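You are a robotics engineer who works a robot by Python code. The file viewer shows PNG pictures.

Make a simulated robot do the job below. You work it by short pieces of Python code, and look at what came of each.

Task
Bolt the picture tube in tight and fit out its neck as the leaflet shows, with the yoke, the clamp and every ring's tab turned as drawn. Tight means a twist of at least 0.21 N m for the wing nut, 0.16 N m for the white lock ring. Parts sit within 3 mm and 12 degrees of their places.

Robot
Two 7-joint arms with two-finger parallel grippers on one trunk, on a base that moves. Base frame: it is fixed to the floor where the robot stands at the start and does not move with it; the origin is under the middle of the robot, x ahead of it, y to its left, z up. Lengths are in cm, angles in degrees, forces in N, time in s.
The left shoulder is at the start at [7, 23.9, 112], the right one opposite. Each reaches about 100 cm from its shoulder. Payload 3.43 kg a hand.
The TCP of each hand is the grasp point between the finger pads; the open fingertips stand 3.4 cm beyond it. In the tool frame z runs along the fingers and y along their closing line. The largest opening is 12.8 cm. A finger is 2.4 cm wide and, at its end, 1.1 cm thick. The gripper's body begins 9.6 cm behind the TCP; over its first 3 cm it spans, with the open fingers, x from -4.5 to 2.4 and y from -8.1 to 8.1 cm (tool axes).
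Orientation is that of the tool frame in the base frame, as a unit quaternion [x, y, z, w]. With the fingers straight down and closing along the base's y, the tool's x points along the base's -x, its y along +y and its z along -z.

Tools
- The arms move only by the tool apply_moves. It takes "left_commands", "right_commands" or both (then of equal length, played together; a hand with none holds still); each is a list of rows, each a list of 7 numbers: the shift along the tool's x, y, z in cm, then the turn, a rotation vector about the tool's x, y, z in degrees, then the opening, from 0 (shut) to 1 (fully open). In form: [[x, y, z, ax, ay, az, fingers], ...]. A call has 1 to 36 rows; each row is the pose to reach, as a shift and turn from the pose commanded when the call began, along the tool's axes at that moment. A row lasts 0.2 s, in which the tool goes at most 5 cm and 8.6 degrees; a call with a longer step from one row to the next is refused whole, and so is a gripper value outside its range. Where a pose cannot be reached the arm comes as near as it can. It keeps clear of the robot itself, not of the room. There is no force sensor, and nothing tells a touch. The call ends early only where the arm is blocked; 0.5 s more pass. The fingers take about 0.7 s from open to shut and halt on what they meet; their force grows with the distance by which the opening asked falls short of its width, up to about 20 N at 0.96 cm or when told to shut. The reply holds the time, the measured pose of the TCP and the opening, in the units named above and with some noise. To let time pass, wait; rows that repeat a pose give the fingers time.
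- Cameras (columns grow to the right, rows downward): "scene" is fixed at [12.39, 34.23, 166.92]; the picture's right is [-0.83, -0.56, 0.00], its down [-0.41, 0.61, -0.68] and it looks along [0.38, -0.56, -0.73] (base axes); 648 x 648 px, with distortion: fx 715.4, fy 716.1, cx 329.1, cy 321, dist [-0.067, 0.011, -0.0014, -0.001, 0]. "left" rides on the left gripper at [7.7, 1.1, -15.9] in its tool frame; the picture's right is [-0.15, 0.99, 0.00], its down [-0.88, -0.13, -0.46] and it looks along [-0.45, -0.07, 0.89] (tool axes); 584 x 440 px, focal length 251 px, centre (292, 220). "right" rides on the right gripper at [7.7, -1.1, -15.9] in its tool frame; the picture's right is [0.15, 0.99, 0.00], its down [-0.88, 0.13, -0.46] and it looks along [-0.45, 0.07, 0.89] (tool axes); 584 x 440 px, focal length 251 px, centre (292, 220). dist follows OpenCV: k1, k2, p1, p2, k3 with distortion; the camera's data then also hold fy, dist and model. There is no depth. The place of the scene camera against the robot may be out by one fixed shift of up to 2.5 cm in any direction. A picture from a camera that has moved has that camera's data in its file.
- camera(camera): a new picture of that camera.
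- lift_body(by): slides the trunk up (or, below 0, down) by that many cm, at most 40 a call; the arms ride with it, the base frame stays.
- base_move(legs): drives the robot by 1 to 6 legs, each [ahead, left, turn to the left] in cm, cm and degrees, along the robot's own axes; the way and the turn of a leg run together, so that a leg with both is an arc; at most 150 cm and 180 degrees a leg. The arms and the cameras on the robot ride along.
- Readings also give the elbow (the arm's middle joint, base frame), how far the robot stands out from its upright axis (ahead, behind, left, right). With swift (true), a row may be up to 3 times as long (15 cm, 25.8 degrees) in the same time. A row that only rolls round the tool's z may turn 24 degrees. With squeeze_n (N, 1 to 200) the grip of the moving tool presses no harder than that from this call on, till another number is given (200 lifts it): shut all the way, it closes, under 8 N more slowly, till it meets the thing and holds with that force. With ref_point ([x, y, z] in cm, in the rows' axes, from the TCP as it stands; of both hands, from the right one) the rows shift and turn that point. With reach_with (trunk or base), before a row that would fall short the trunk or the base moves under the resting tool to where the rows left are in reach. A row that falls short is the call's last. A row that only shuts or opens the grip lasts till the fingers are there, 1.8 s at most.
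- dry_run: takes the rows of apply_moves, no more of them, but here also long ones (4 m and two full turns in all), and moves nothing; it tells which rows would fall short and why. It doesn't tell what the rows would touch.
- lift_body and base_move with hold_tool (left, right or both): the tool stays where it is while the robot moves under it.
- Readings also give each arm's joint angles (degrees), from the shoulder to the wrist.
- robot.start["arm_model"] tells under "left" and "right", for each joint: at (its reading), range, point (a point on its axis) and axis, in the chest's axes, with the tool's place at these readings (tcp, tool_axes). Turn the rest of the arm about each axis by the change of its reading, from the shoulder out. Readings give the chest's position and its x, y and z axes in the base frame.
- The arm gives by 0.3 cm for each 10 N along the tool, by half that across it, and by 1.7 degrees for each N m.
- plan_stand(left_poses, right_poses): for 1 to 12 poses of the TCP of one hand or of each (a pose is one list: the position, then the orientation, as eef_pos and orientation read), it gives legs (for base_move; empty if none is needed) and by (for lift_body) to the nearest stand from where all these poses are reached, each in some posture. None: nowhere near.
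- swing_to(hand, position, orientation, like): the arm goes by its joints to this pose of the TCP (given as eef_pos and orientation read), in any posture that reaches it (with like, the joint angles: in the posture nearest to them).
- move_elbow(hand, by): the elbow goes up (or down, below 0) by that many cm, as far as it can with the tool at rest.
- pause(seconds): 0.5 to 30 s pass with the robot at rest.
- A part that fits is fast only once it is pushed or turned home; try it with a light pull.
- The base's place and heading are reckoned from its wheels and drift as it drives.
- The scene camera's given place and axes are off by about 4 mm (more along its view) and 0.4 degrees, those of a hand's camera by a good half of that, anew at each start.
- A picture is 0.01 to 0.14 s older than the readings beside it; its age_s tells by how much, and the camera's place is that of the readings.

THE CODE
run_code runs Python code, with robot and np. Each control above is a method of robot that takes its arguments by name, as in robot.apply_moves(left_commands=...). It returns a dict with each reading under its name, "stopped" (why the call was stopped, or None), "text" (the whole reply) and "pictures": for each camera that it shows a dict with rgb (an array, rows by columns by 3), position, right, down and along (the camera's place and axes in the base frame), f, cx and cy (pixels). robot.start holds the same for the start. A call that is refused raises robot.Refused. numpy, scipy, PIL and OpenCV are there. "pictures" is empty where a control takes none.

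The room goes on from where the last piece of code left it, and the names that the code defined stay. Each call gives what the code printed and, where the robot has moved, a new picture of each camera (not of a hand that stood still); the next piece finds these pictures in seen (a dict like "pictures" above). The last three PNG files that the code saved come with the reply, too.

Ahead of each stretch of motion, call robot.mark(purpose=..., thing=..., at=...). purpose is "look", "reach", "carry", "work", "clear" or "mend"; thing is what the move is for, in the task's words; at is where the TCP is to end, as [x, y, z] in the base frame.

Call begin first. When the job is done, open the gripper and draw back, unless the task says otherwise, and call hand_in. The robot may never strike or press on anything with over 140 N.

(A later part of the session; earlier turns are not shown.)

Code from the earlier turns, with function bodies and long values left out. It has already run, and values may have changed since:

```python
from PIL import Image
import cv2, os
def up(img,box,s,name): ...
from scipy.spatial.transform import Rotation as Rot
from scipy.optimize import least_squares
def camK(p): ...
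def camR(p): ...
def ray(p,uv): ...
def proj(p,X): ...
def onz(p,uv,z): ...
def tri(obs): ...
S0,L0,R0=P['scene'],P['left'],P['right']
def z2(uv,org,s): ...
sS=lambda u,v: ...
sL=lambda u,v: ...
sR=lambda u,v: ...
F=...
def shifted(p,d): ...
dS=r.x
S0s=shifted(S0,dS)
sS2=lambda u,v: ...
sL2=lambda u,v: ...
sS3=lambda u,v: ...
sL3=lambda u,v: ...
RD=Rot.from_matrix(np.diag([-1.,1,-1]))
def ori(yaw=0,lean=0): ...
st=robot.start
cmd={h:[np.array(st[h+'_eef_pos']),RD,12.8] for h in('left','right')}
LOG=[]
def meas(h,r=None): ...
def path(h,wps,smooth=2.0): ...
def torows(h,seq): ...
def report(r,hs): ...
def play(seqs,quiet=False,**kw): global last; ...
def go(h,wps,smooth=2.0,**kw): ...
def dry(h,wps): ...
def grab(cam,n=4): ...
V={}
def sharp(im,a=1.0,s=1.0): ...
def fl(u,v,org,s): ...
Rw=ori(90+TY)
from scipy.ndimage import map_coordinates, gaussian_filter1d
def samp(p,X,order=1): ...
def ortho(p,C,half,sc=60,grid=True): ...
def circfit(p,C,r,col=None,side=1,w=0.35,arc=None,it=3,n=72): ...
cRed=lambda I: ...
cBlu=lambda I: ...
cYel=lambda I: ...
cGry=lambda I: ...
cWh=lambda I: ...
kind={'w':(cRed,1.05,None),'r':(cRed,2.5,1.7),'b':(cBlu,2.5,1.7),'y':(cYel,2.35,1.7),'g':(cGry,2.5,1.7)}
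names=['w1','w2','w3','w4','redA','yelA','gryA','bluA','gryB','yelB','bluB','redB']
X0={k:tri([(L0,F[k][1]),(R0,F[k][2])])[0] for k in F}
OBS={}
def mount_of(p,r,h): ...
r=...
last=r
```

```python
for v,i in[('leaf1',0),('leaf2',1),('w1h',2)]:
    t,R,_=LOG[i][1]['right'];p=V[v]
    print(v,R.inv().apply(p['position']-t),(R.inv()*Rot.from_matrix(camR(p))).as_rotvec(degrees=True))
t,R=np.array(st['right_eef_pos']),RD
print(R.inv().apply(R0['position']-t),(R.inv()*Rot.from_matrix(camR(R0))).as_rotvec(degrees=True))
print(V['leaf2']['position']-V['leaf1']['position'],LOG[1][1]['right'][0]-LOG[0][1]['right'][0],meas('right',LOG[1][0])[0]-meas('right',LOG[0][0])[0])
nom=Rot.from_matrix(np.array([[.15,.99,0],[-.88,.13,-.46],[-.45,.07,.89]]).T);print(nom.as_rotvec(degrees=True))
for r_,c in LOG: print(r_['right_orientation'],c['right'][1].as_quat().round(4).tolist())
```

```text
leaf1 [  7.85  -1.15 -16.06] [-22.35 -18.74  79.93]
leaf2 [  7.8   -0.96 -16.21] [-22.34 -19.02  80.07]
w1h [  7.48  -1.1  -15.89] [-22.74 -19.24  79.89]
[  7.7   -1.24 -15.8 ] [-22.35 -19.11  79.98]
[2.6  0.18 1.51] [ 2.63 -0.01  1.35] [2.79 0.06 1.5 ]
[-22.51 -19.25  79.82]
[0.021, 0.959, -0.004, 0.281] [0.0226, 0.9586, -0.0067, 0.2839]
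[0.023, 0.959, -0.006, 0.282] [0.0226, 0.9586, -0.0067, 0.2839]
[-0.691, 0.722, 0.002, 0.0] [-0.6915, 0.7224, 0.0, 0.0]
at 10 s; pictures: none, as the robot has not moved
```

```python
def circfit2(p,C,r,side=1,band=0.3,arc=None,it=3,n=72,w=None,minc=18):
    """edge between a thing of even colour (side=1: inside the edge) and whatever lies beside it"""
    C=np.array(C,float)
    th=np.radians(np.linspace(0,360,n,endpoint=False)) if arc is None else np.radians(np.concatenate([np.arange(a,b,360/n) for a,b in arc]))
    U=np.c_[np.cos(th),np.sin(th),0*th]
    px=np.linalg.norm(C-p['position'])/p['f']; w=w or max(1.8*px,.2)
    for k in range(it):
        s=np.linspace(-band,w,40)
        I=samp(p,C+U[:,None,:]*(r+side*s)[None,:,None],3)
        c0=np.median(I[:,:4].reshape(-1,3),0); E=[]
        for i in range(len(th)):
            if np.linalg.norm(I[i,0]-c0)>35: continue
            dv=I[i,-3:].mean(0)-I[i,:3].mean(0);L=np.linalg.norm(dv)
            if L<minc: continue
            t=(I[i]-I[i,:3].mean(0))@dv/L**2; j=np.argmax(t>.5)
            if j==0: continue
            E.append(C+U[i]*(r+side*(s[j-1]+(s[1]-s[0])*(.5-t[j-1])/(t[j]-t[j-1]))))
        E=np.array(E)
        if len(E)<8: return C,r,9,0
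        f=least_squares(lambda x:np.linalg.norm(E[:,:2]-x[:2],axis=1)-x[2],[C[0],C[1],r],loss='cauchy',f_scale=.025)
        C[:2]=f.x[:2];r=f.x[2]
    return C,r,np.median(np.abs(f.fun)),len(E)/len(th)
ZP=69.4
def ringobs(v,k,C):
    p=V[v];ro,ri={'w':(1.15,None),'r':(2.58,1.72),'b':(2.58,1.72),'g':(2.58,1.72),'y':(2.42,1.72)}[k[0]]
    C,r_,e,o=circfit2(p,C,ro,1,band=.38)
    s=f'{v} {k} {C} r {r_:.2f} e {e:.3f} {o:.2f}'
    if ri:
        C2,r2,e2,o2=circfit2(p,C,ri,-1,band=.38);s+=f' | {C2[:2]-C[:2]} r {r2:.2f} e {e2:.3f}';C=(C+C2)/2
    OBS[v,k]=proj(p,C);return s
for (v,k),uv in list(OBS.items()):
    print(ringobs(v,k,onz(V[v],uv,ZP)))
CAM={'S0':'scene','L0':'left','R0':'right','w1h':'right','leaf1':'right','leaf2':'right'}
def corr(p,m,e=np.zeros(6)):
    R=camR(p);q=dict(p);q['position']=p['position']+R@(m[:3]+e[:3])
    R2=R@Rot.from_rotvec(m[3:]+e[3:],degrees=True).as_matrix();q['right'],q['down'],q['along']=R2.T;return q
def BA(sig_t=.08,sig_r=.08,verbose=True,extra=None):
    vs=sorted({v for v,k in OBS});ks=sorted({k for v,k in OBS if sum(1 for a,b in OBS if b==k)>1})
    hv=[v for v in vs if CAM[v]!='scene']
    x0=np.r_[np.zeros(18+6*len(hv)),np.concatenate([tri([(V[v],OBS[v,k]) for v in vs if (v,k) in OBS])[0] for k in ks])]
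    def un(x):
        M=dict(zip(['scene','left','right'],x[:18].reshape(3,6)));E=dict(zip(hv,x[18:18+6*len(hv)].reshape(-1,6)));X=dict(zip(ks,x[18+6*len(hv):].reshape(-1,3)));return M,E,X
    def res(x,pr=False):
        M,E,X=un(x);o=[M['scene']/[1.5,1.5,1.5,.4,.4,.4],M['left']/.23,M['right']/.23]
        for v in vs:
            kk=[k for k in ks if (v,k) in OBS]
            if v in E:o.append(E[v]/([sig_t]*3+[sig_r]*3))
            if not kk:continue
            d=proj(corr(V[v],M[CAM[v]],E.get(v,np.zeros(6))),[X[k] for k in kk])-np.array([OBS[v,k] for k in kk]).squeeze()
            o.append(d.ravel()/.25)
            if pr:print(v,len(kk),'rms %.2f'%np.sqrt((d**2).mean()),E.get(v,''))
        if extra:o.append(extra(M,E,X))
        return np.concatenate(o)
    f=least_squares(res,x0,loss='soft_l1');M,E,X=un(f.x)
    sd=un(np.sqrt(np.diag(np.linalg.inv(f.jac.T@f.jac))))
    if verbose:
        res(f.x,True)
        for c in M:print(c,M[c],sd[0][c])
        for k in X:print(k,X[k],sd[2][k])
    return M,E,X
M,E,X=BA()
```

```text
S0 w1 [ 36.67 -46.86  69.4 ] r 1.09 e 0.023 1.00
S0 w2 [ 36.91 -41.57  69.4 ] r 1.10 e 0.025 1.00
S0 w3 [ 37.09 -36.3   69.4 ] r 1.10 e 0.024 1.00
S0 w4 [ 37.32 -30.97  69.4 ] r 1.10 e 0.017 1.00
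S0 redA [ 41.99 -45.78  69.4 ] r 2.55 e 0.010 0.94 | [-0.   -0.01] r 1.72 e 0.019
S0 yelA [ 42.7  -38.78  69.4 ] r 2.38 e 0.016 1.00 | [-0.01  0.01] r 1.73 e 0.015
S0 gryA [ 43.49 -30.8   69.4 ] r 2.53 e 0.024 0.93 | [-0.01  0.03] r 1.76 e 0.017
S0 bluA [ 48.64 -46.17  69.4 ] r 2.57 e 0.013 0.94 | [ 0.02 -0.01] r 1.73 e 0.025
S0 gryB [ 48.95 -38.91  69.4 ] r 2.54 e 0.018 0.94 | [ 0.01 -0.01] r 1.75 e 0.030
S0 yelB [ 55.11 -46.59  69.4 ] r 2.39 e 0.021 1.00 | [0.   0.02] r 1.73 e 0.013
S0 bluB [ 55.33 -39.15  69.4 ] r 2.56 e 0.012 0.94 | [ 0.02 -0.01] r 1.73 e 0.014
S0 redB [ 55.66 -31.86  69.4 ] r 2.54 e 0.011 0.94 | [ 0.04 -0.01] r 1.74 e 0.018
L0 w1 [ 37.09 -46.91  69.4 ] r 1.24 e 0.032 1.00
L0 w2 [ 37.31 -41.67  69.4 ] r 1.25 e 0.032 1.00
L0 w3 [ 37.51 -36.39  69.4 ] r 1.21 e 0.040 1.00
L0 w4 [ 37.76 -31.11  69.4 ] r 1.21 e 0.033 1.00
L0 redA [ 42.39 -46.02  69.4 ] r 2.57 e 0.027 0.94 | [-0.03 -0.02] r 1.68 e 0.051
L0 yelA [ 43.03 -39.01  69.4 ] r 2.35 e 0.021 1.00 | [-0.05  0.01] r 1.72 e 0.018
L0 gryA [ 43.9  -31.02  69.4 ] r 2.57 e 0.036 0.93 | [-0.13 -0.15] r 1.65 e 0.062
L0 bluA [ 48.98 -46.52  69.4 ] r 2.64 e 0.028 0.97 | [-0.01  0.04] r 1.61 e 0.019
L0 gryB [ 49.33 -39.25  69.4 ] r 2.58 e 0.033 0.94 | [ 0.02 -0.06] r 1.69 e 0.081
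L0 yelB [ 55.33 -46.84  69.4 ] r 2.38 e 0.034 1.00 | [-0.03 -0.02] r 1.72 e 0.032
L0 bluB [ 55.67 -39.5   69.4 ] r 2.64 e 0.023 0.97 | [-0.03 -0.01] r 1.61 e 0.017
L0 redB [ 55.99 -32.2   69.4 ] r 2.59 e 0.014 0.96 | [-0.   -0.05] r 1.64 e 0.036
R0 w1 [ 36.62 -47.37  69.4 ] r 1.12 e 0.034 1.00
R0 w2 [ 36.74 -42.08  69.4 ] r 1.13 e 0.019 1.00
R0 w3 [ 36.95 -36.75  69.4 ] r 1.13 e 0.029 1.00
R0 w4 [ 37.18 -31.46  69.4 ] r 1.18 e 0.025 1.00
R0 redA [ 41.94 -46.43  69.4 ] r 2.60 e 0.017 0.96 | [-0.06 -0.04] r 1.72 e 0.030
R0 yelA [ 42.59 -39.25  69.4 ] r 2.37 e 0.021 1.00 | [-0.    0.01] r 1.75 e 0.017
R0 gryA [ 43.3  -31.48  69.4 ] r 2.62 e 0.042 0.85 | [0.08 0.12] r 1.75 e 0.043
R0 bluA [ 48.6  -46.86  69.4 ] r 2.65 e 0.017 0.97 | [-0.07  0.04] r 1.63 e 0.037
R0 gryB [ 48.88 -39.51  69.4 ] r 2.58 e 0.053 0.96 | [-0.03  0.06] r 1.74 e 0.087
R0 yelB [ 55.02 -47.08  69.4 ] r 2.39 e 0.023 1.00 | [ 0.01 -0.  ] r 1.71 e 0.026
R0 bluB [ 55.29 -39.81  69.4 ] r 2.65 e 0.011 0.97 | [-0.02  0.03] r 1.60 e 0.030
R0 redB [ 55.61 -32.44  69.4 ] r 2.64 e 0.019 0.96 | [-0.02 -0.02] r 1.68 e 0.035
w1h w1 [ 36.8  -47.24  69.4 ] r 1.11 e 0.010 1.00
w1h w2 [ 37.01 -41.86  69.4 ] r 1.10 e 0.011 1.00
w1h w3 [ 37.23 -36.48  69.4 ] r 1.10 e 0.017 1.00
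w1h redA [ 42.22 -46.39  69.4 ] r 2.57 e 0.012 0.88 | [-0.01  0.  ] r 1.75 e 0.008
w1h bluA [ 48.91 -46.77  69.4 ] r 2.58 e 0.009 0.94 | [-0.01 -0.  ] r 1.74 e 0.008
w1h gryB [ 49.21 -39.43  69.4 ] r 2.57 e 0.011 0.94 | [-0.  0.] r 1.76 e 0.026
w1h yelB [ 55.47 -46.94  69.4 ] r 2.41 e 0.008 1.00 | [ 0.01 -0.01] r 1.76 e 0.012
w1h bluB [ 55.65 -39.67  69.4 ] r 2.59 e 0.009 0.94 | [0.01 0.01] r 1.74 e 0.015
L0 12 rms 0.11 [-0.01  0.   -0.02  0.02 -0.01 -0.02]
R0 12 rms 0.10 [ 0.01  0.01  0.01 -0.01 -0.01  0.04]
S0 12 rms 0.08 
w1h 8 rms 0.05 [ 0.01 -0.01  0.01  0.    0.   -0.02]
scene [0.22 0.53 0.84 0.43 0.07 0.15] [0.58 0.74 0.48 0.33 0.26 0.24]
left [-0.05  0.02 -0.24  0.26 -0.08 -0.16] [0.21 0.21 0.3  0.23 0.19 0.2 ]
right [ 0.11  0.03  0.24 -0.03 -0.02  0.08] [0.16 0.18 0.27 0.17 0.17 0.19]
bluA [ 48.63 -46.75  69.51] [0.14 0.13 0.36]
bluB [ 55.31 -39.74  69.51] [0.16 0.14 0.36]
gryA [ 43.48 -31.35  69.48] [0.14 0.15 0.37]
gryB [ 48.95 -39.49  69.5 ] [0.14 0.14 0.36]
redA [ 42.03 -46.35  69.47] [0.13 0.13 0.36]
redB [ 55.63 -32.43  69.57] [0.16 0.16 0.38]
w1 [ 36.69 -47.23  69.6 ] [0.13 0.13 0.36]
w2 [ 36.9  -41.95  69.62] [0.13 0.13 0.35]
w3 [ 37.11 -36.67  69.63] [0.13 0.14 0.35]
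w4 [ 37.35 -31.41  69.55] [0.14 0.15 0.36]
yelA [ 42.65 -39.18  69.68] [0.13 0.14 0.36]
yelB [ 54.98 -47.    69.72] [0.16 0.14 0.37]
at 10 s; pictures: none, as the robot has not moved
```

```python
def tile(items,name,cols=None):
    ims=[]
    for img,box,s in items:
        x0,y0,x1,y1=[int(b) for b in box]
        ims.append(Image.fromarray(img[max(y0,0):y1,max(x0,0):x1]).resize((int((x1-max(x0,0))*s),int((y1-max(y0,0))*s)),Image.BICUBIC))
    cols=cols or len(ims);w=max(i.width for i in ims);h=max(i.height for i in ims)
    T=Image.new('RGB',(w*cols,h*int(np.ceil(len(ims)/cols))))
    for i,m in enumerate(ims):T.paste(m,(w*(i%cols),h*(i//cols)))
    T.save(name)
def gam(im,g=.6): return (255*(im/255.)**g).astype(np.uint8)
a=gam(V['leaf1']['rgb']);b=gam(V['leaf2']['rgb']);c=gam(V['w1h']['rgb']);d=gam(R0['rgb'])
tile([(a,(175,160,225,220),14),(a,(355,185,405,245),14)],'a.png')
tile([(d,(175,160,225,220),14),(d,(355,185,405,245),14)],'b.png')
tile([(c,(235,165,355,235),13)],'c.png')
```

```text
at 10 s; pictures: a.png, b.png, c.png
```

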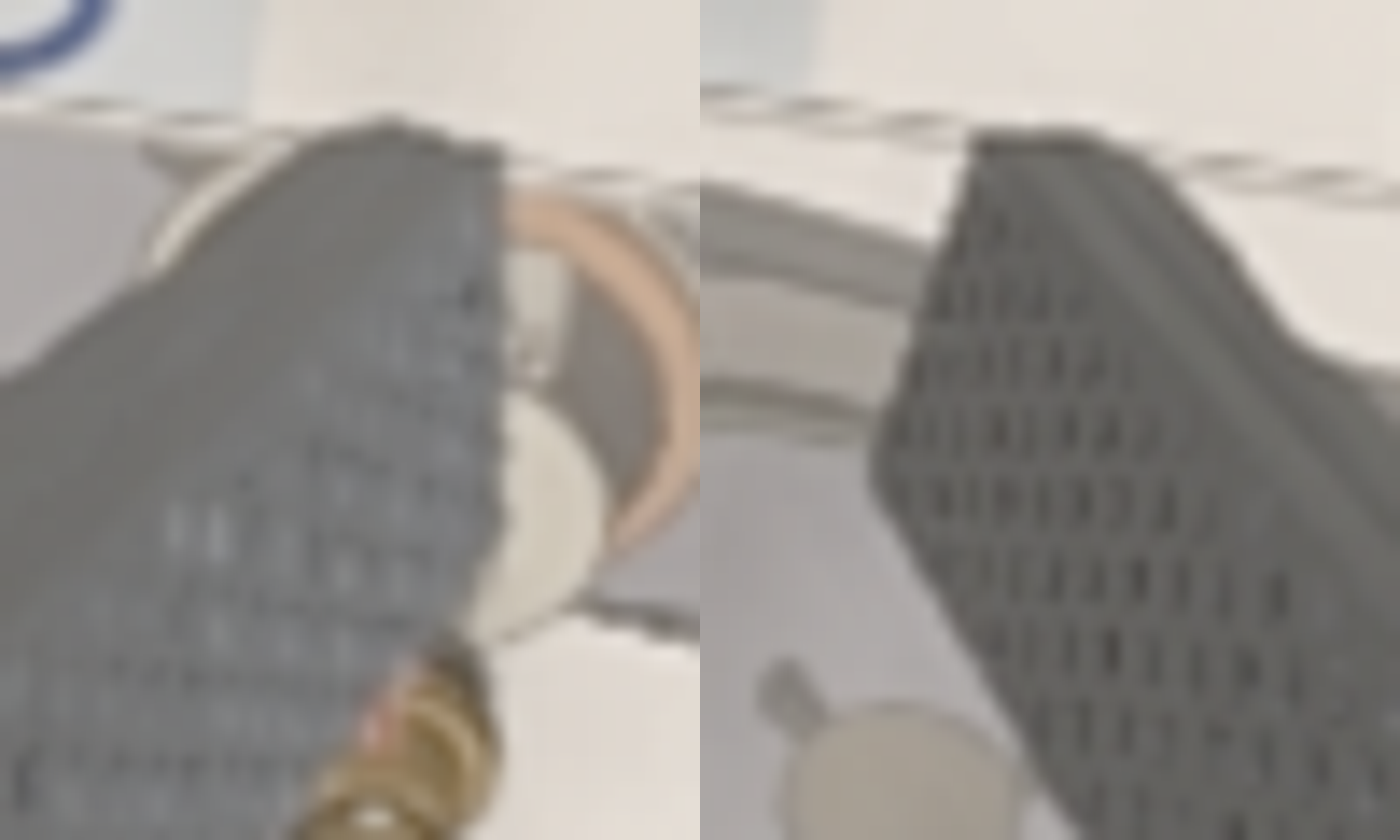

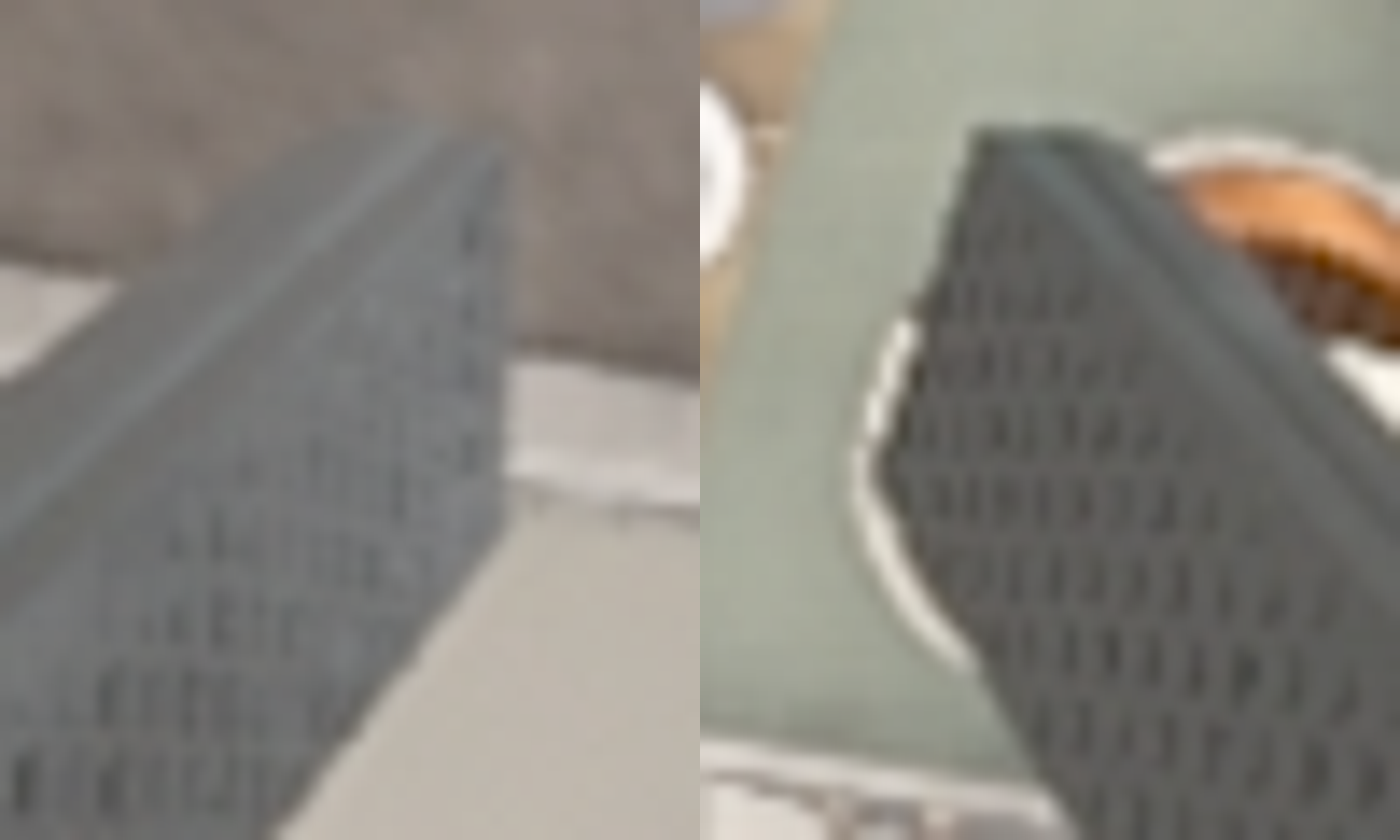

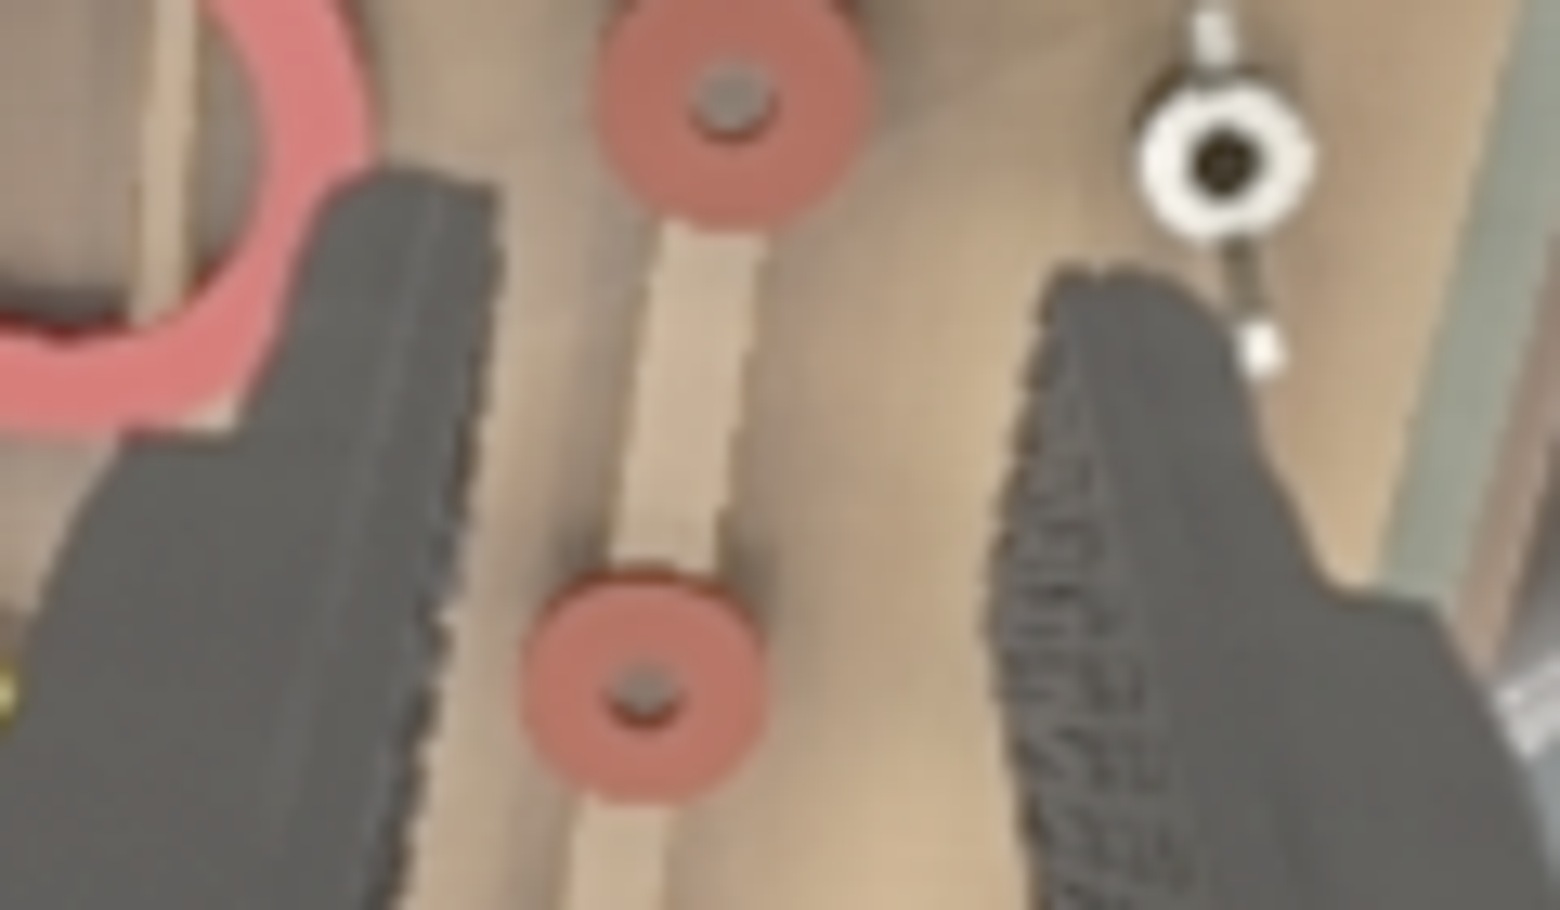

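```python
ms=[mount_of(p,r_,'right') for p,r_ in[(R0,st),(V['leaf1'],LOG[0][0]),(V['leaf2'],LOG[1][0]),(V['w1h'],LOG[2][0])]]
MT={'right':(np.mean([m[0] for m in ms],0),Rot.concatenate([m[1] for m in ms]).mean()),'left':mount_of(L0,st,'left')}
def toolcam(h,m=np.zeros(6)):
    t,R=MT[h];R=R.as_matrix();return corr({'position':t,'right':R[:,0],'down':R[:,1],'along':R[:,2],'f':251.4,'cx':292.,'cy':220.},m)
PAD={'right':[(12.78,-1,1,z2((502,150),(175,160),14)),(12.78,-1,-1,z2((505,535),(175,160),14)),(12.78,1,1,z2((275,132),(355,185),14)),(12.78,1,-1,z2((168,480),(355,185),14)),
 (3.18,-1,1,z2((497,188),(235,165),13)),(3.18,1,1,z2((1050,270),(235,165),13)),(3.18,1,-1,z2((985,610),(235,165),13))]}
def padres(h,m,a=1.1,dl=0,zt=3.4):
    c=toolcam(h,m);return np.concatenate([proj(c,[sx*a,sy*(w/2+dl),zt])-uv for w,sy,sx,uv in PAD[h]])
print(MT['right'][0],padres('right',np.zeros(6)))
f=least_squares(lambda x:np.r_[padres('right',x[:6],x[6],x[7])/.3,x[:6]/.23],np.r_[np.zeros(6),1.1,0]);print(f.x,f.fun*.3,np.sqrt(np.diag(np.linalg.inv(f.jac.T@f.jac))))
print(toolcam('right',f.x[:6])['position'])
```

```text
[  7.75  -1.24 -15.89] [ 4.34  3.85  3.91  1.94 -2.51  2.33 -2.27  1.03  2.49  3.66 -1.02  2.87 -0.86  1.01]
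[ 0.07  0.13  0.47 -0.04 -0.02 -0.06  1.15  0.11] [ 0.16  0.05 -0.1  -0.01  0.09 -0.21 -0.29  0.1  -0.09  0.2   0.23  0.03 -0.01 -0.15  0.1   0.16  0.62 -0.05 -0.03 -0.08] [0.07 0.08 0.08 0.21 0.19 0.1  0.01 0.02]
[  7.44  -1.12 -15.52]
at 10 s; pictures: none, as the robot has not moved
```

```python
V['L0b']=grab('left',8)
d=gam(V['L0b']['rgb'])
tile([(d,(180,188,230,248),14),(d,(355,165,405,225),14)],'a.png')
tile([(V['w1h']['rgb'],(200,120,370,290),8)],'b.png')
V['S1']=shifted(grab('scene',8),dS);CAM['S1']='scene'
tile([(sharp(V['S1']['rgb'],.6),(400,335,510,455),11)],'c.png')
```

```text
at 10 s; pictures: a.png, b.png, c.png
```

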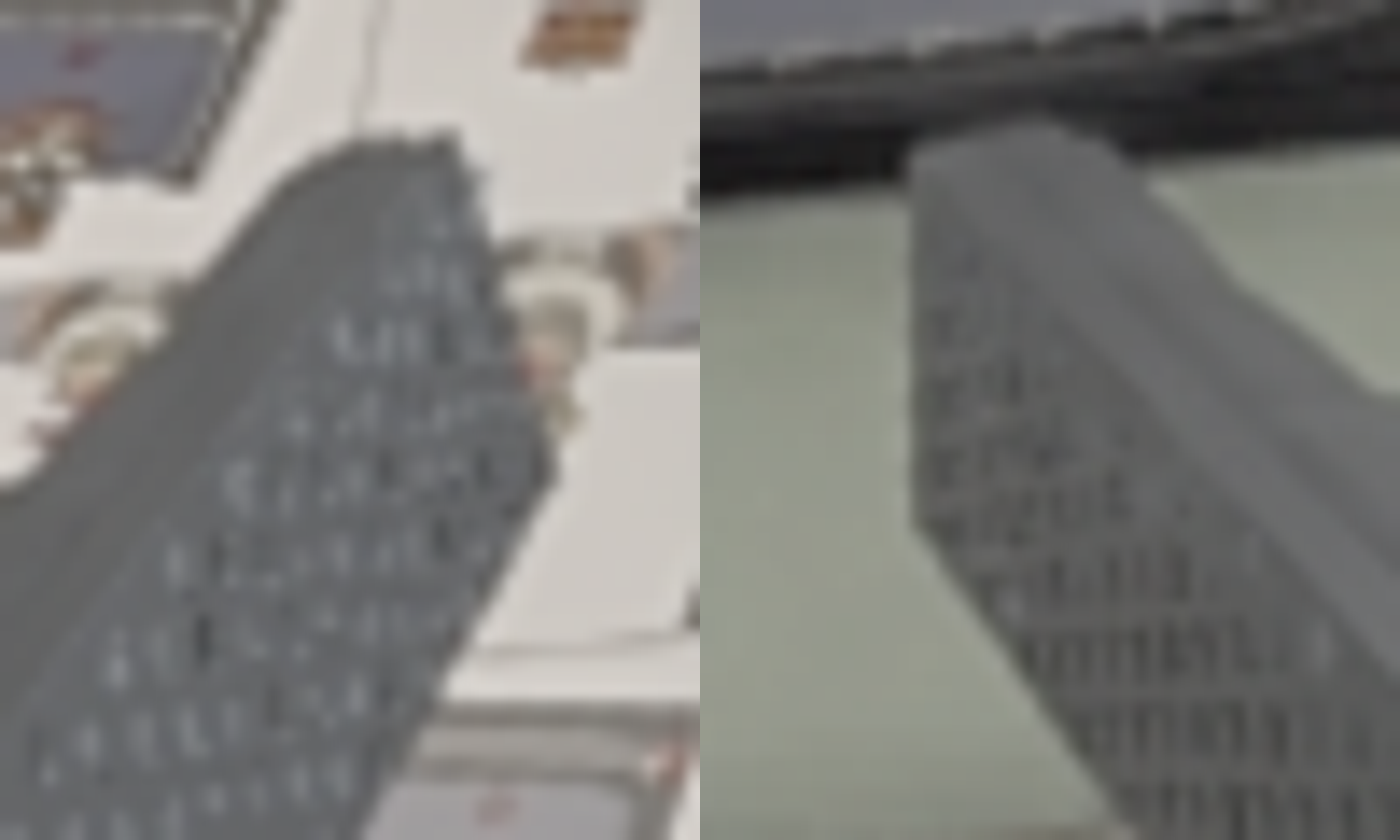

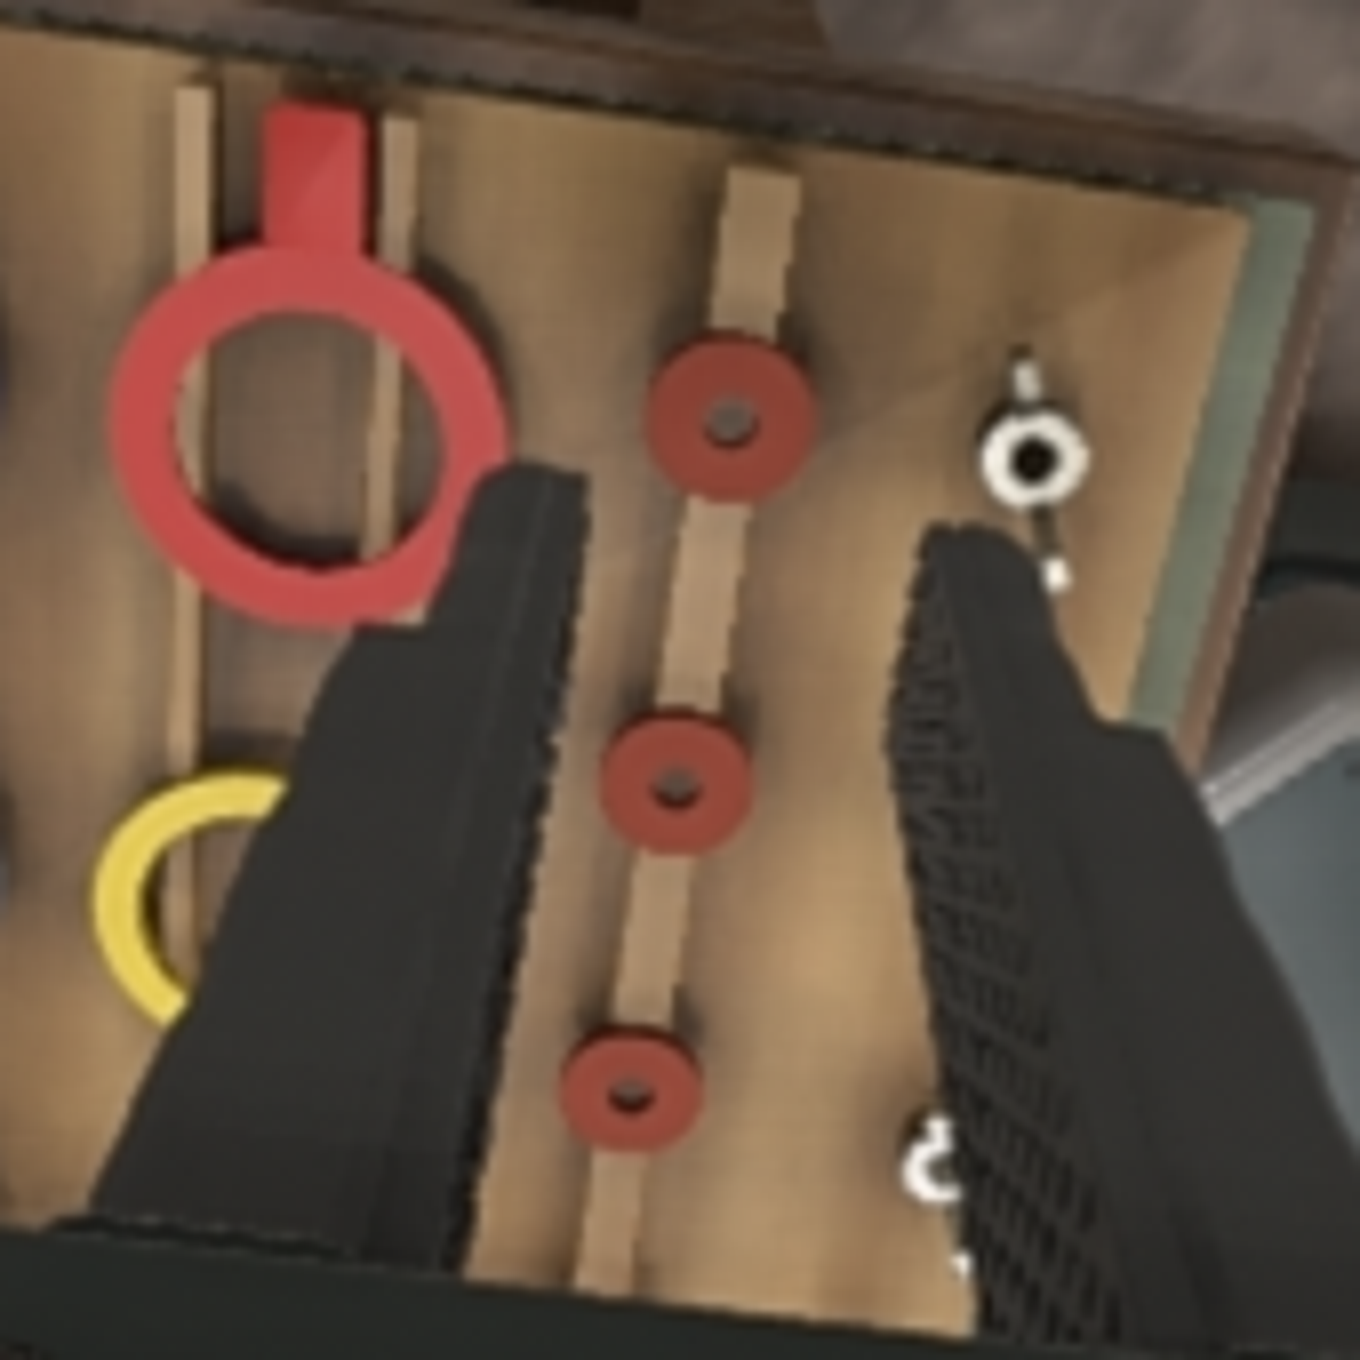

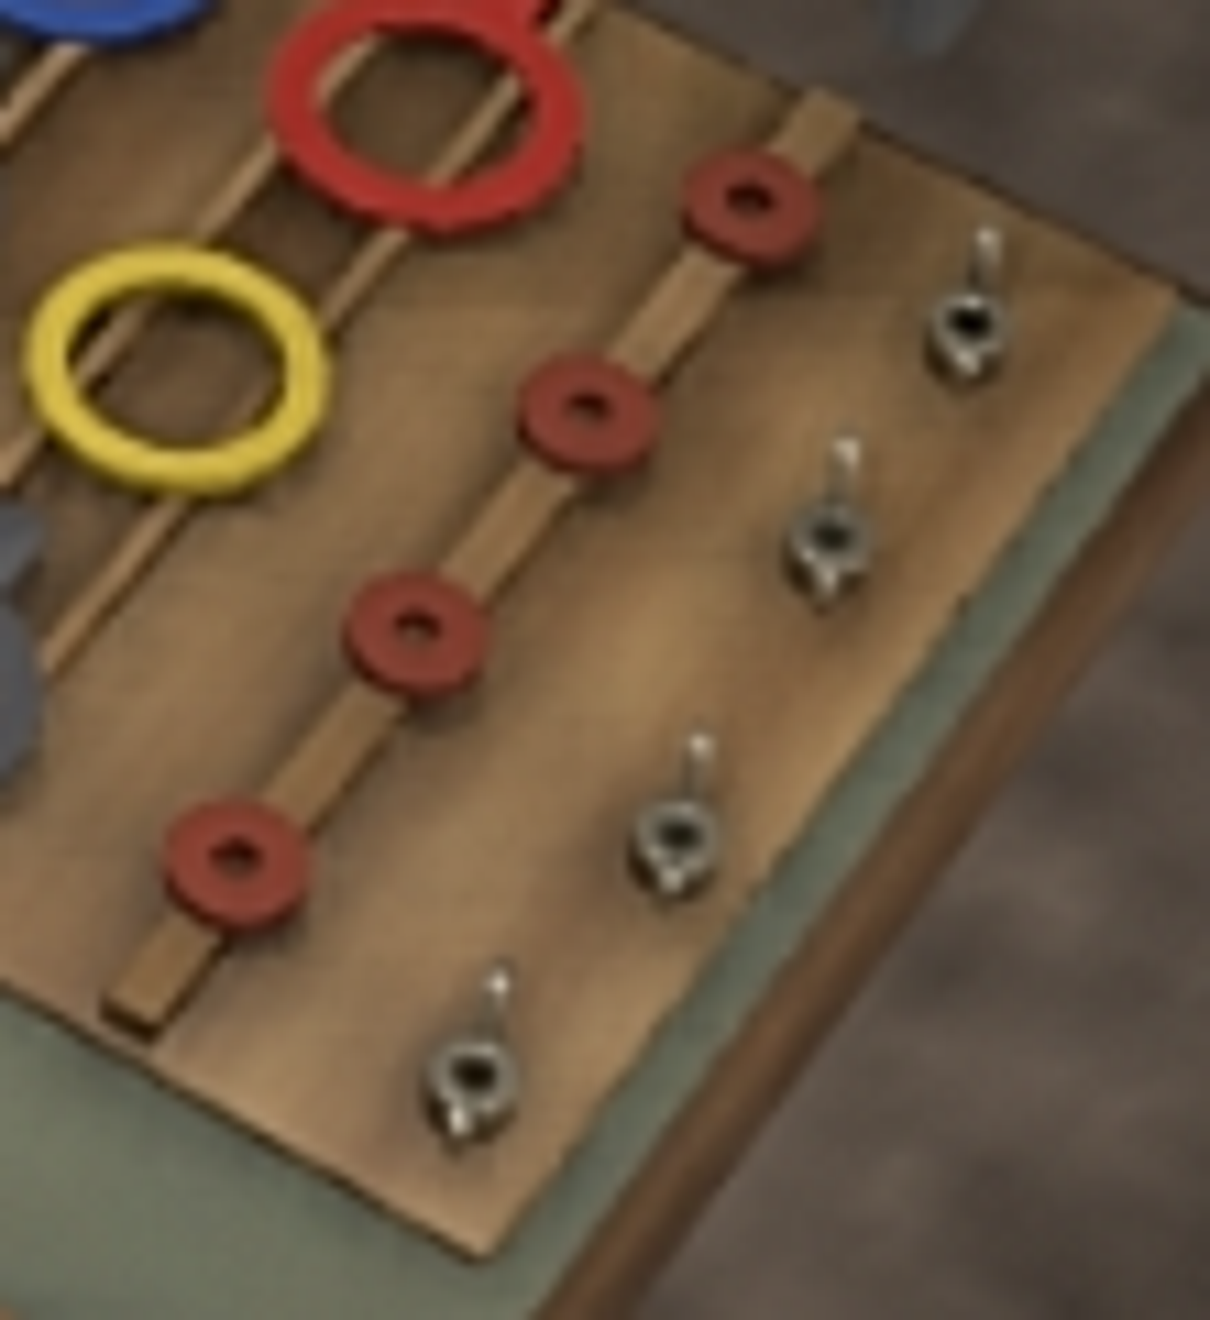

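```python
PAD['left']=[(12.8,-1,1,z2((460,135),(180,188),14)),(12.8,-1,-1,z2((557,478),(180,188),14)),(12.8,1,1,z2((210,150),(355,165),14)),(12.8,1,-1,z2((213,525),(355,165),14))]
f=least_squares(lambda x:np.r_[padres('left',x[:6],1.15,.11)/.3,x[:6]/.3],np.zeros(6));print(f.x,f.fun*.3);print(toolcam('left',f.x[:6])['position'])
zb=lambda u,v:z2((u,v),(200,120),8); zc=lambda u,v:z2((u,v),(400,335),11)
OBS['w1h','boardc']=zb(1253,205);OBS['S0','boardc']=zc(1178,290)
OBS['w1h','railc']=zb(802,177);OBS['S0','railc']=zc(862,112)
OBS['w1h','railc2']=zb(729,167);OBS['S0','railc2']=zc(818,86)
OBS['w1h','n1']=zb(1034,459);OBS['S0','n1']=zc(968,325)
OBS['w1h','n1wingR']=zb(1027,378);OBS['S0','n1wingR']=zc(987,241)
OBS['w1h','n1wingL']=zb(1056,576);OBS['S0','n1wingL']=zc(962,358)
OBS['w1h','w1top']=zb(732,424);OBS['S0','w1top']=zc(750,201)
OBS['w1h','w3top']=zb(631,1096);OBS['S0','w3top']=zc(416,629)
def extra(M,E,X): return np.r_[padres('right',M['right'],1.15,.11)/.4,padres('left',M['left'],1.15,.11)/.6]
M,E,X=BA(extra=extra)
```

```text
[-0.05 -0.31 -0.33  0.23 -0.01 -0.16] [-0.35  0.14  0.27 -0.14  0.07  0.23  0.02 -0.27 -0.05 -0.31 -0.33  0.23 -0.01 -0.16]
[  7.93   1.25 -16.15]
L0 12 rms 0.12 [-0.    0.03  0.   -0.01  0.01 -0.04]
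R0 12 rms 0.10 [ 0.06 -0.01  0.    0.02  0.05  0.03]
S0 20 rms 0.13 
w1h 16 rms 0.06 [ 0.02 -0.04 -0.02  0.01 -0.01 -0.01]
scene [ 0.27  0.64  1.01  0.39  0.02 -0.03] [0.5  0.69 0.33 0.31 0.23 0.2 ]
left [-0.07 -0.34 -0.31  0.15  0.06 -0.28] [0.07 0.07 0.09 0.18 0.15 0.14]
right [0.05 0.17 0.48 0.08 0.05 0.  ] [0.06 0.05 0.05 0.15 0.15 0.12]
bluA [ 48.63 -46.61  69.41] [0.09 0.09 0.16]
bluB [ 55.29 -39.6   69.39] [0.1  0.1  0.16]
boardc [ 30.34 -50.27  68.35] [0.09 0.09 0.18]
gryA [ 43.45 -31.24  69.39] [0.1  0.11 0.17]
gryB [ 48.94 -39.36  69.39] [0.09 0.09 0.15]
n1 [ 32.7  -46.95  69.24] [0.09 0.09 0.17]
n1wingL [ 32.3  -45.65  70.  ] [0.09 0.09 0.16]
n1wingR [ 33.07 -48.16  69.86] [0.09 0.09 0.17]
railc [ 36.11 -50.16  69.14] [0.08 0.09 0.18]
railc2 [ 37.01 -50.19  69.19] [0.09 0.09 0.18]
redA [ 42.04 -46.23  69.38] [0.08 0.09 0.16]
redB [ 55.59 -32.3   69.44] [0.11 0.11 0.18]
w1 [ 36.71 -47.11  69.52] [0.08 0.09 0.16]
w1top [ 36.66 -47.1   69.54] [0.08 0.09 0.16]
w2 [ 36.91 -41.84  69.53] [0.08 0.09 0.16]
w3 [ 37.11 -36.58  69.53] [0.09 0.1  0.15]
w3top [ 37.1  -36.56  69.51] [0.09 0.1  0.15]
w4 [ 37.32 -31.32  69.47] [0.09 0.1  0.17]
yelA [ 42.64 -39.07  69.58] [0.09 0.1  0.17]
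yelB [ 54.97 -46.84  69.6 ] [0.1  0.1  0.16]
at 10 s; pictures: none, as the robot has not moved
```

```python
def cv_(v): return corr(V[v],M[CAM[v]],E.get(v,np.zeros(6)))
def toolpose(p,h):
    c=toolcam(h,M[h]);R=Rot.from_matrix(camR(p)@camR(c).T);return p['position']-R.apply(c['position']),R
def look(name,h,n=5):
    V[name]=grab(h,n) if h!='scene' else shifted(grab(h,n),dS);CAM[name]=h
    if h!='scene':
        t,R=toolpose(cv_(name),h);STATE[name]=(h,list(cmd[h]),meas(h),last[h+'_width'])
        print(name,'cam-tool',t,'-cmd',t-cmd[h][0],'-read',t-meas(h)[0],'rot-cmd',(R*cmd[h][1].inv()).as_rotvec(degrees=True))
    return cv_(name)
STATE={}
t,R=toolpose(cv_('w1h'),'right');print(t,t-cmd['right'][0],(R*cmd['right'][1].inv()).as_rotvec(degrees=True))
bias={'right':np.array([-.08,.2,.08]),'left':np.zeros(3)}
g=np.r_[X['w1'][:2],68.85+3.4]-bias['right'];print(g)
r=go('right',[(g+[0,0,2],Rw,2.8,2.5),(g,Rw,2.8,1.2)],smooth=1)
p=look('w1g','right')
print(circfit2(p,X['w1'],1.1,arc=[(-150,-30),(30,150)]), toolpose(p,'right')[0])
tile([(gam(p['rgb'],.8),(235,140,355,260),9)],'a.png')
```

```text
[ 36.6  -47.01  79.03] [-0.2   0.29  0.03] [0.19 0.21 0.05]
[ 36.79 -47.31  72.17]
right pos [ 36.8  -47.15  72.2 ] err [0.01 0.16 0.03] rot err [-0.08  0.08  0.07] w 2.79 J [-46.4, 108.8, 4.2, 127.2, 71.8, -47.9, -34.6] elb [19.31, -64.25, 119.34]
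t 11.5 stopped None
w1g cam-tool [ 36.55 -47.24  72.21] -cmd [-0.25  0.07  0.04] -read [-0.25 -0.09  0.01] rot-cmd [-0.02  0.21 -0.01]
(array([ 36.6 , -47.26,  69.52]), np.float64(1.0853247134338937), np.float64(0.0098667282782271), 1.0) [ 36.55 -47.24  72.21]
at 12 s; pictures: scene, right, a.png
```

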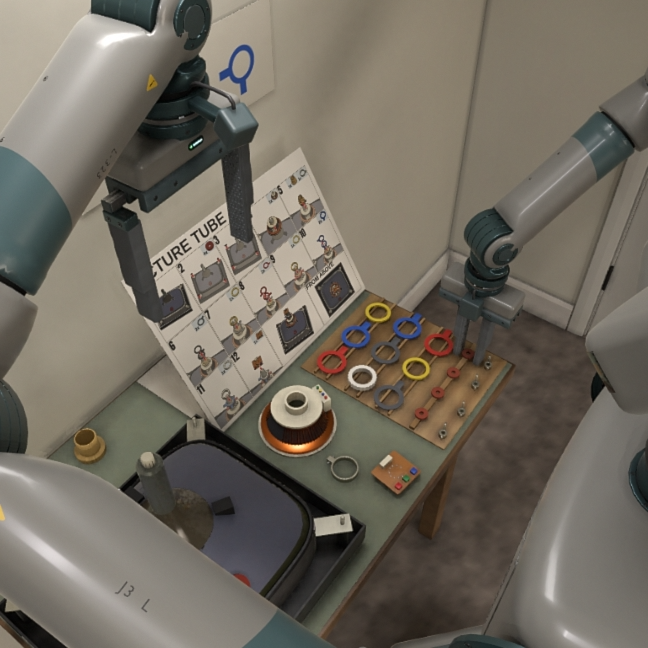

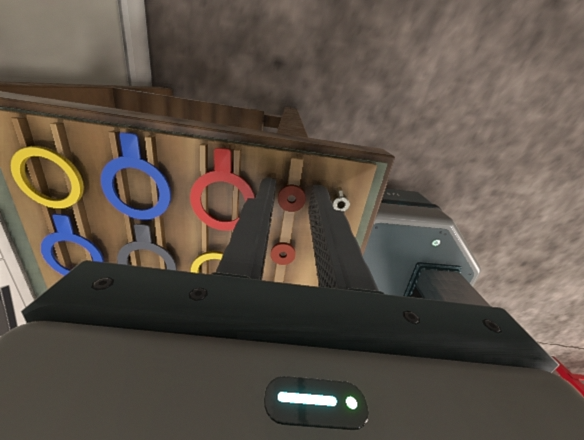

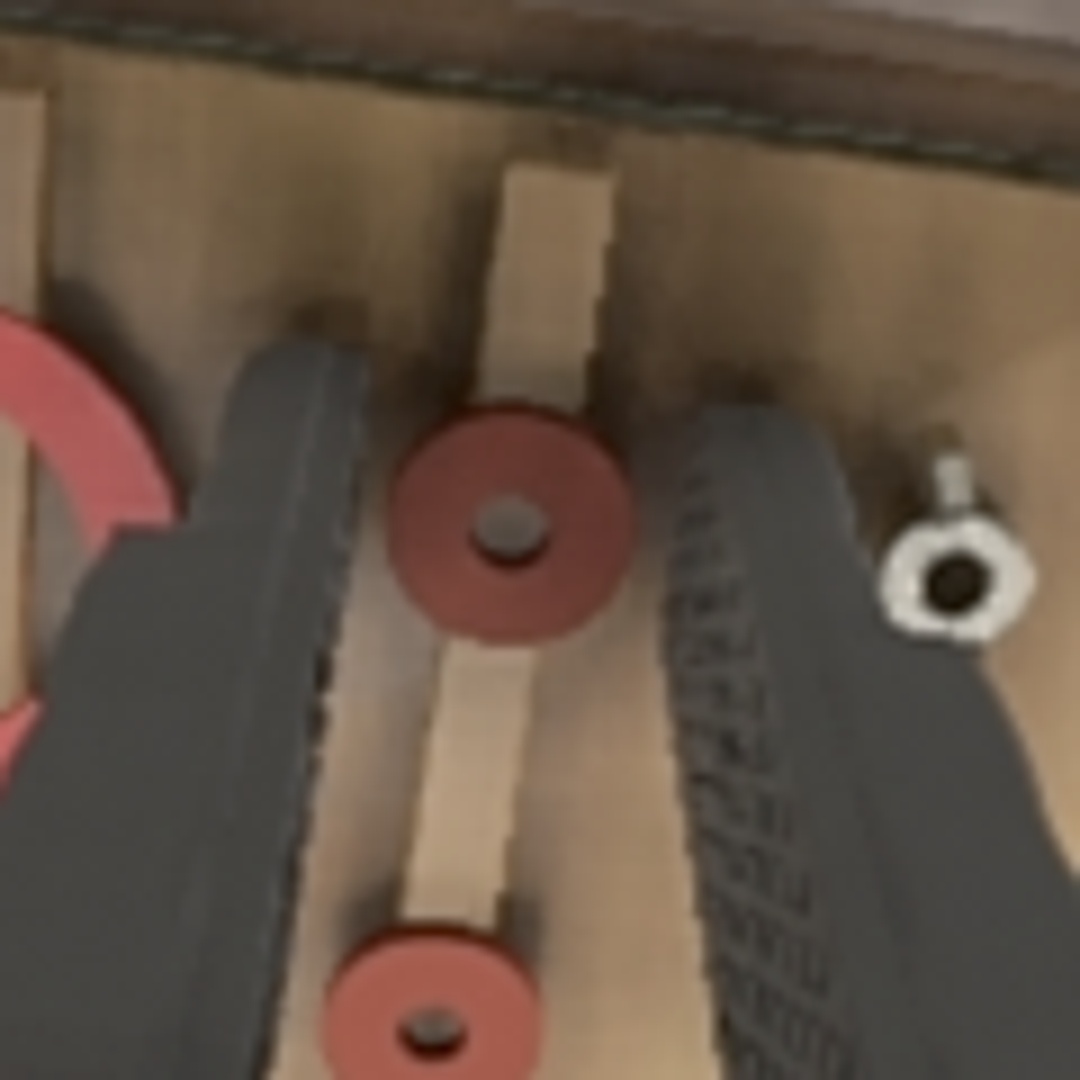

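```python
def grip(h,w,n=1,**kw): return play({h:[(cmd[h][0],cmd[h][1],w)]*n},**kw)
r=grip('right',0)
p=look('w1c','right')
for k in ['w2','redA','bluA','yelB']:
    for v in ['w1g','w1c']: print(ringobs(v,k,X[k]))
print(ringobs('w1g','w1',X['w1']))
M,E,X=BA(sig_t=.11,extra=extra)
def tview(v):
    h=CAM[v];q=toolcam(h,M[h]);q['rgb']=V[v]['rgb'];return q
for v in['w1h','w1g','w1c']: print(v,toolpose(cv_(v),'right')[0])
t,R=toolpose(cv_('w1c'),'right');zt=R.inv().apply(X['w1']-t);print(zt)
print(circfit2(tview('w1c'),zt,1.1,arc=[(-60,60),(120,240)]))
tile([(gam(p['rgb'],.8),(235,140,355,260),9)],'a.png')
```

```text
right pos [ 36.85 -47.13  72.18] err [0.06 0.18 0.01] rot err [0.08 0.08 0.07] w 2.12 J [-46.6, 108.8, 4.3, 127.1, 71.9, -47.7, -34.7] elb [19.52, -64.32, 119.32]
t 12.1 stopped None
w1c cam-tool [ 36.59 -47.21  72.18] -cmd [-0.2   0.1   0.01] -read [-0.26 -0.08  0.  ] rot-cmd [ 0.04  0.23 -0.02]
w1g w2 [ 36.93 -42.06  69.53] r 1.11 e 0.010 1.00
w1c w2 [ 36.91 -42.05  69.53] r 1.11 e 0.014 1.00
w1g redA [ 42.16 -46.55  69.38] r 2.60 e 0.010 0.72 | [-0.01 -0.  ] r 1.77 e 0.009
w1c redA [ 42.16 -46.54  69.38] r 2.60 e 0.009 0.82 | [-0.01 -0.  ] r 1.77 e 0.010
w1g bluA [ 48.9  -46.95  69.41] r 2.61 e 0.009 0.94 | [-0.  0.] r 1.76 e 0.009
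w1c bluA [ 48.9  -46.94  69.41] r 2.61 e 0.007 0.94 | [-0.01 -0.  ] r 1.76 e 0.009
w1g yelB [ 55.4  -47.19  69.6 ] r 2.40 e 0.008 1.00 | [ 0.01 -0.01] r 1.77 e 0.006
w1c yelB [ 55.41 -47.18  69.6 ] r 2.41 e 0.007 1.00 | [ 0.01 -0.01] r 1.77 e 0.006
w1g w1 [ 36.69 -47.44  69.52] r 1.10 e 0.010 1.00
L0 12 rms 0.13 [-0.03  0.05  0.   -0.   -0.   -0.04]
R0 12 rms 0.10 [ 0.04 -0.03 -0.02  0.02  0.01  0.03]
S0 20 rms 0.12 
w1c 4 rms 0.02 [-0.04  0.03  0.05 -0.01 -0.   -0.01]
w1g 5 rms 0.04 [-0.04  0.04  0.05 -0.01  0.01 -0.02]
w1h 16 rms 0.06 [ 0.09 -0.11 -0.1   0.02 -0.01  0.01]
scene [ 0.29  0.68  0.99  0.44  0.06 -0.04] [0.5  0.7  0.34 0.32 0.23 0.2 ]
left [-0.05 -0.33 -0.31  0.18 -0.01 -0.28] [0.07 0.08 0.09 0.19 0.15 0.14]
right [ 0.06  0.18  0.48  0.12  0.01 -0.02] [0.06 0.06 0.05 0.16 0.14 0.11]
bluA [ 48.58 -46.73  69.43] [0.08 0.08 0.13]
bluB [ 55.24 -39.72  69.41] [0.09 0.09 0.14]
boardc [ 30.28 -50.38  68.39] [0.08 0.08 0.16]
gryA [ 43.4  -31.36  69.39] [0.09 0.1  0.15]
gryB [ 48.89 -39.47  69.41] [0.08 0.09 0.13]
n1 [ 32.64 -47.07  69.27] [0.08 0.08 0.15]
n1wingL [ 32.24 -45.77  70.03] [0.08 0.08 0.14]
n1wingR [ 33.01 -48.27  69.89] [0.08 0.08 0.15]
railc [ 36.05 -50.27  69.18] [0.08 0.08 0.15]
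railc2 [ 36.95 -50.31  69.23] [0.08 0.08 0.16]
redA [ 41.98 -46.34  69.41] [0.08 0.08 0.14]
redB [ 55.55 -32.42  69.44] [0.1  0.11 0.16]
w1 [ 36.65 -47.23  69.56] [0.07 0.08 0.14]
w1top [ 36.6  -47.22  69.58] [0.08 0.08 0.14]
w2 [ 36.86 -41.96  69.56] [0.07 0.08 0.13]
w3 [ 37.06 -36.69  69.55] [0.08 0.09 0.13]
w3top [ 37.05 -36.67  69.53] [0.08 0.09 0.13]
w4 [ 37.27 -31.43  69.48] [0.08 0.1  0.16]
yelA [ 42.59 -39.18  69.6 ] [0.08 0.1  0.15]
yelB [ 54.93 -46.96  69.63] [0.09 0.08 0.13]
w1h [ 36.53 -47.13  79.07]
w1g [ 36.58 -47.18  72.18]
w1c [ 36.62 -47.15  72.15]
[ 0.07 -0.04  2.59]
(array([0.05, 0.01, 2.59]), np.float64(1.0833386728164371), np.float64(0.012282035183046713), 0.875)
at 12 s; pictures: scene, right, a.png
```

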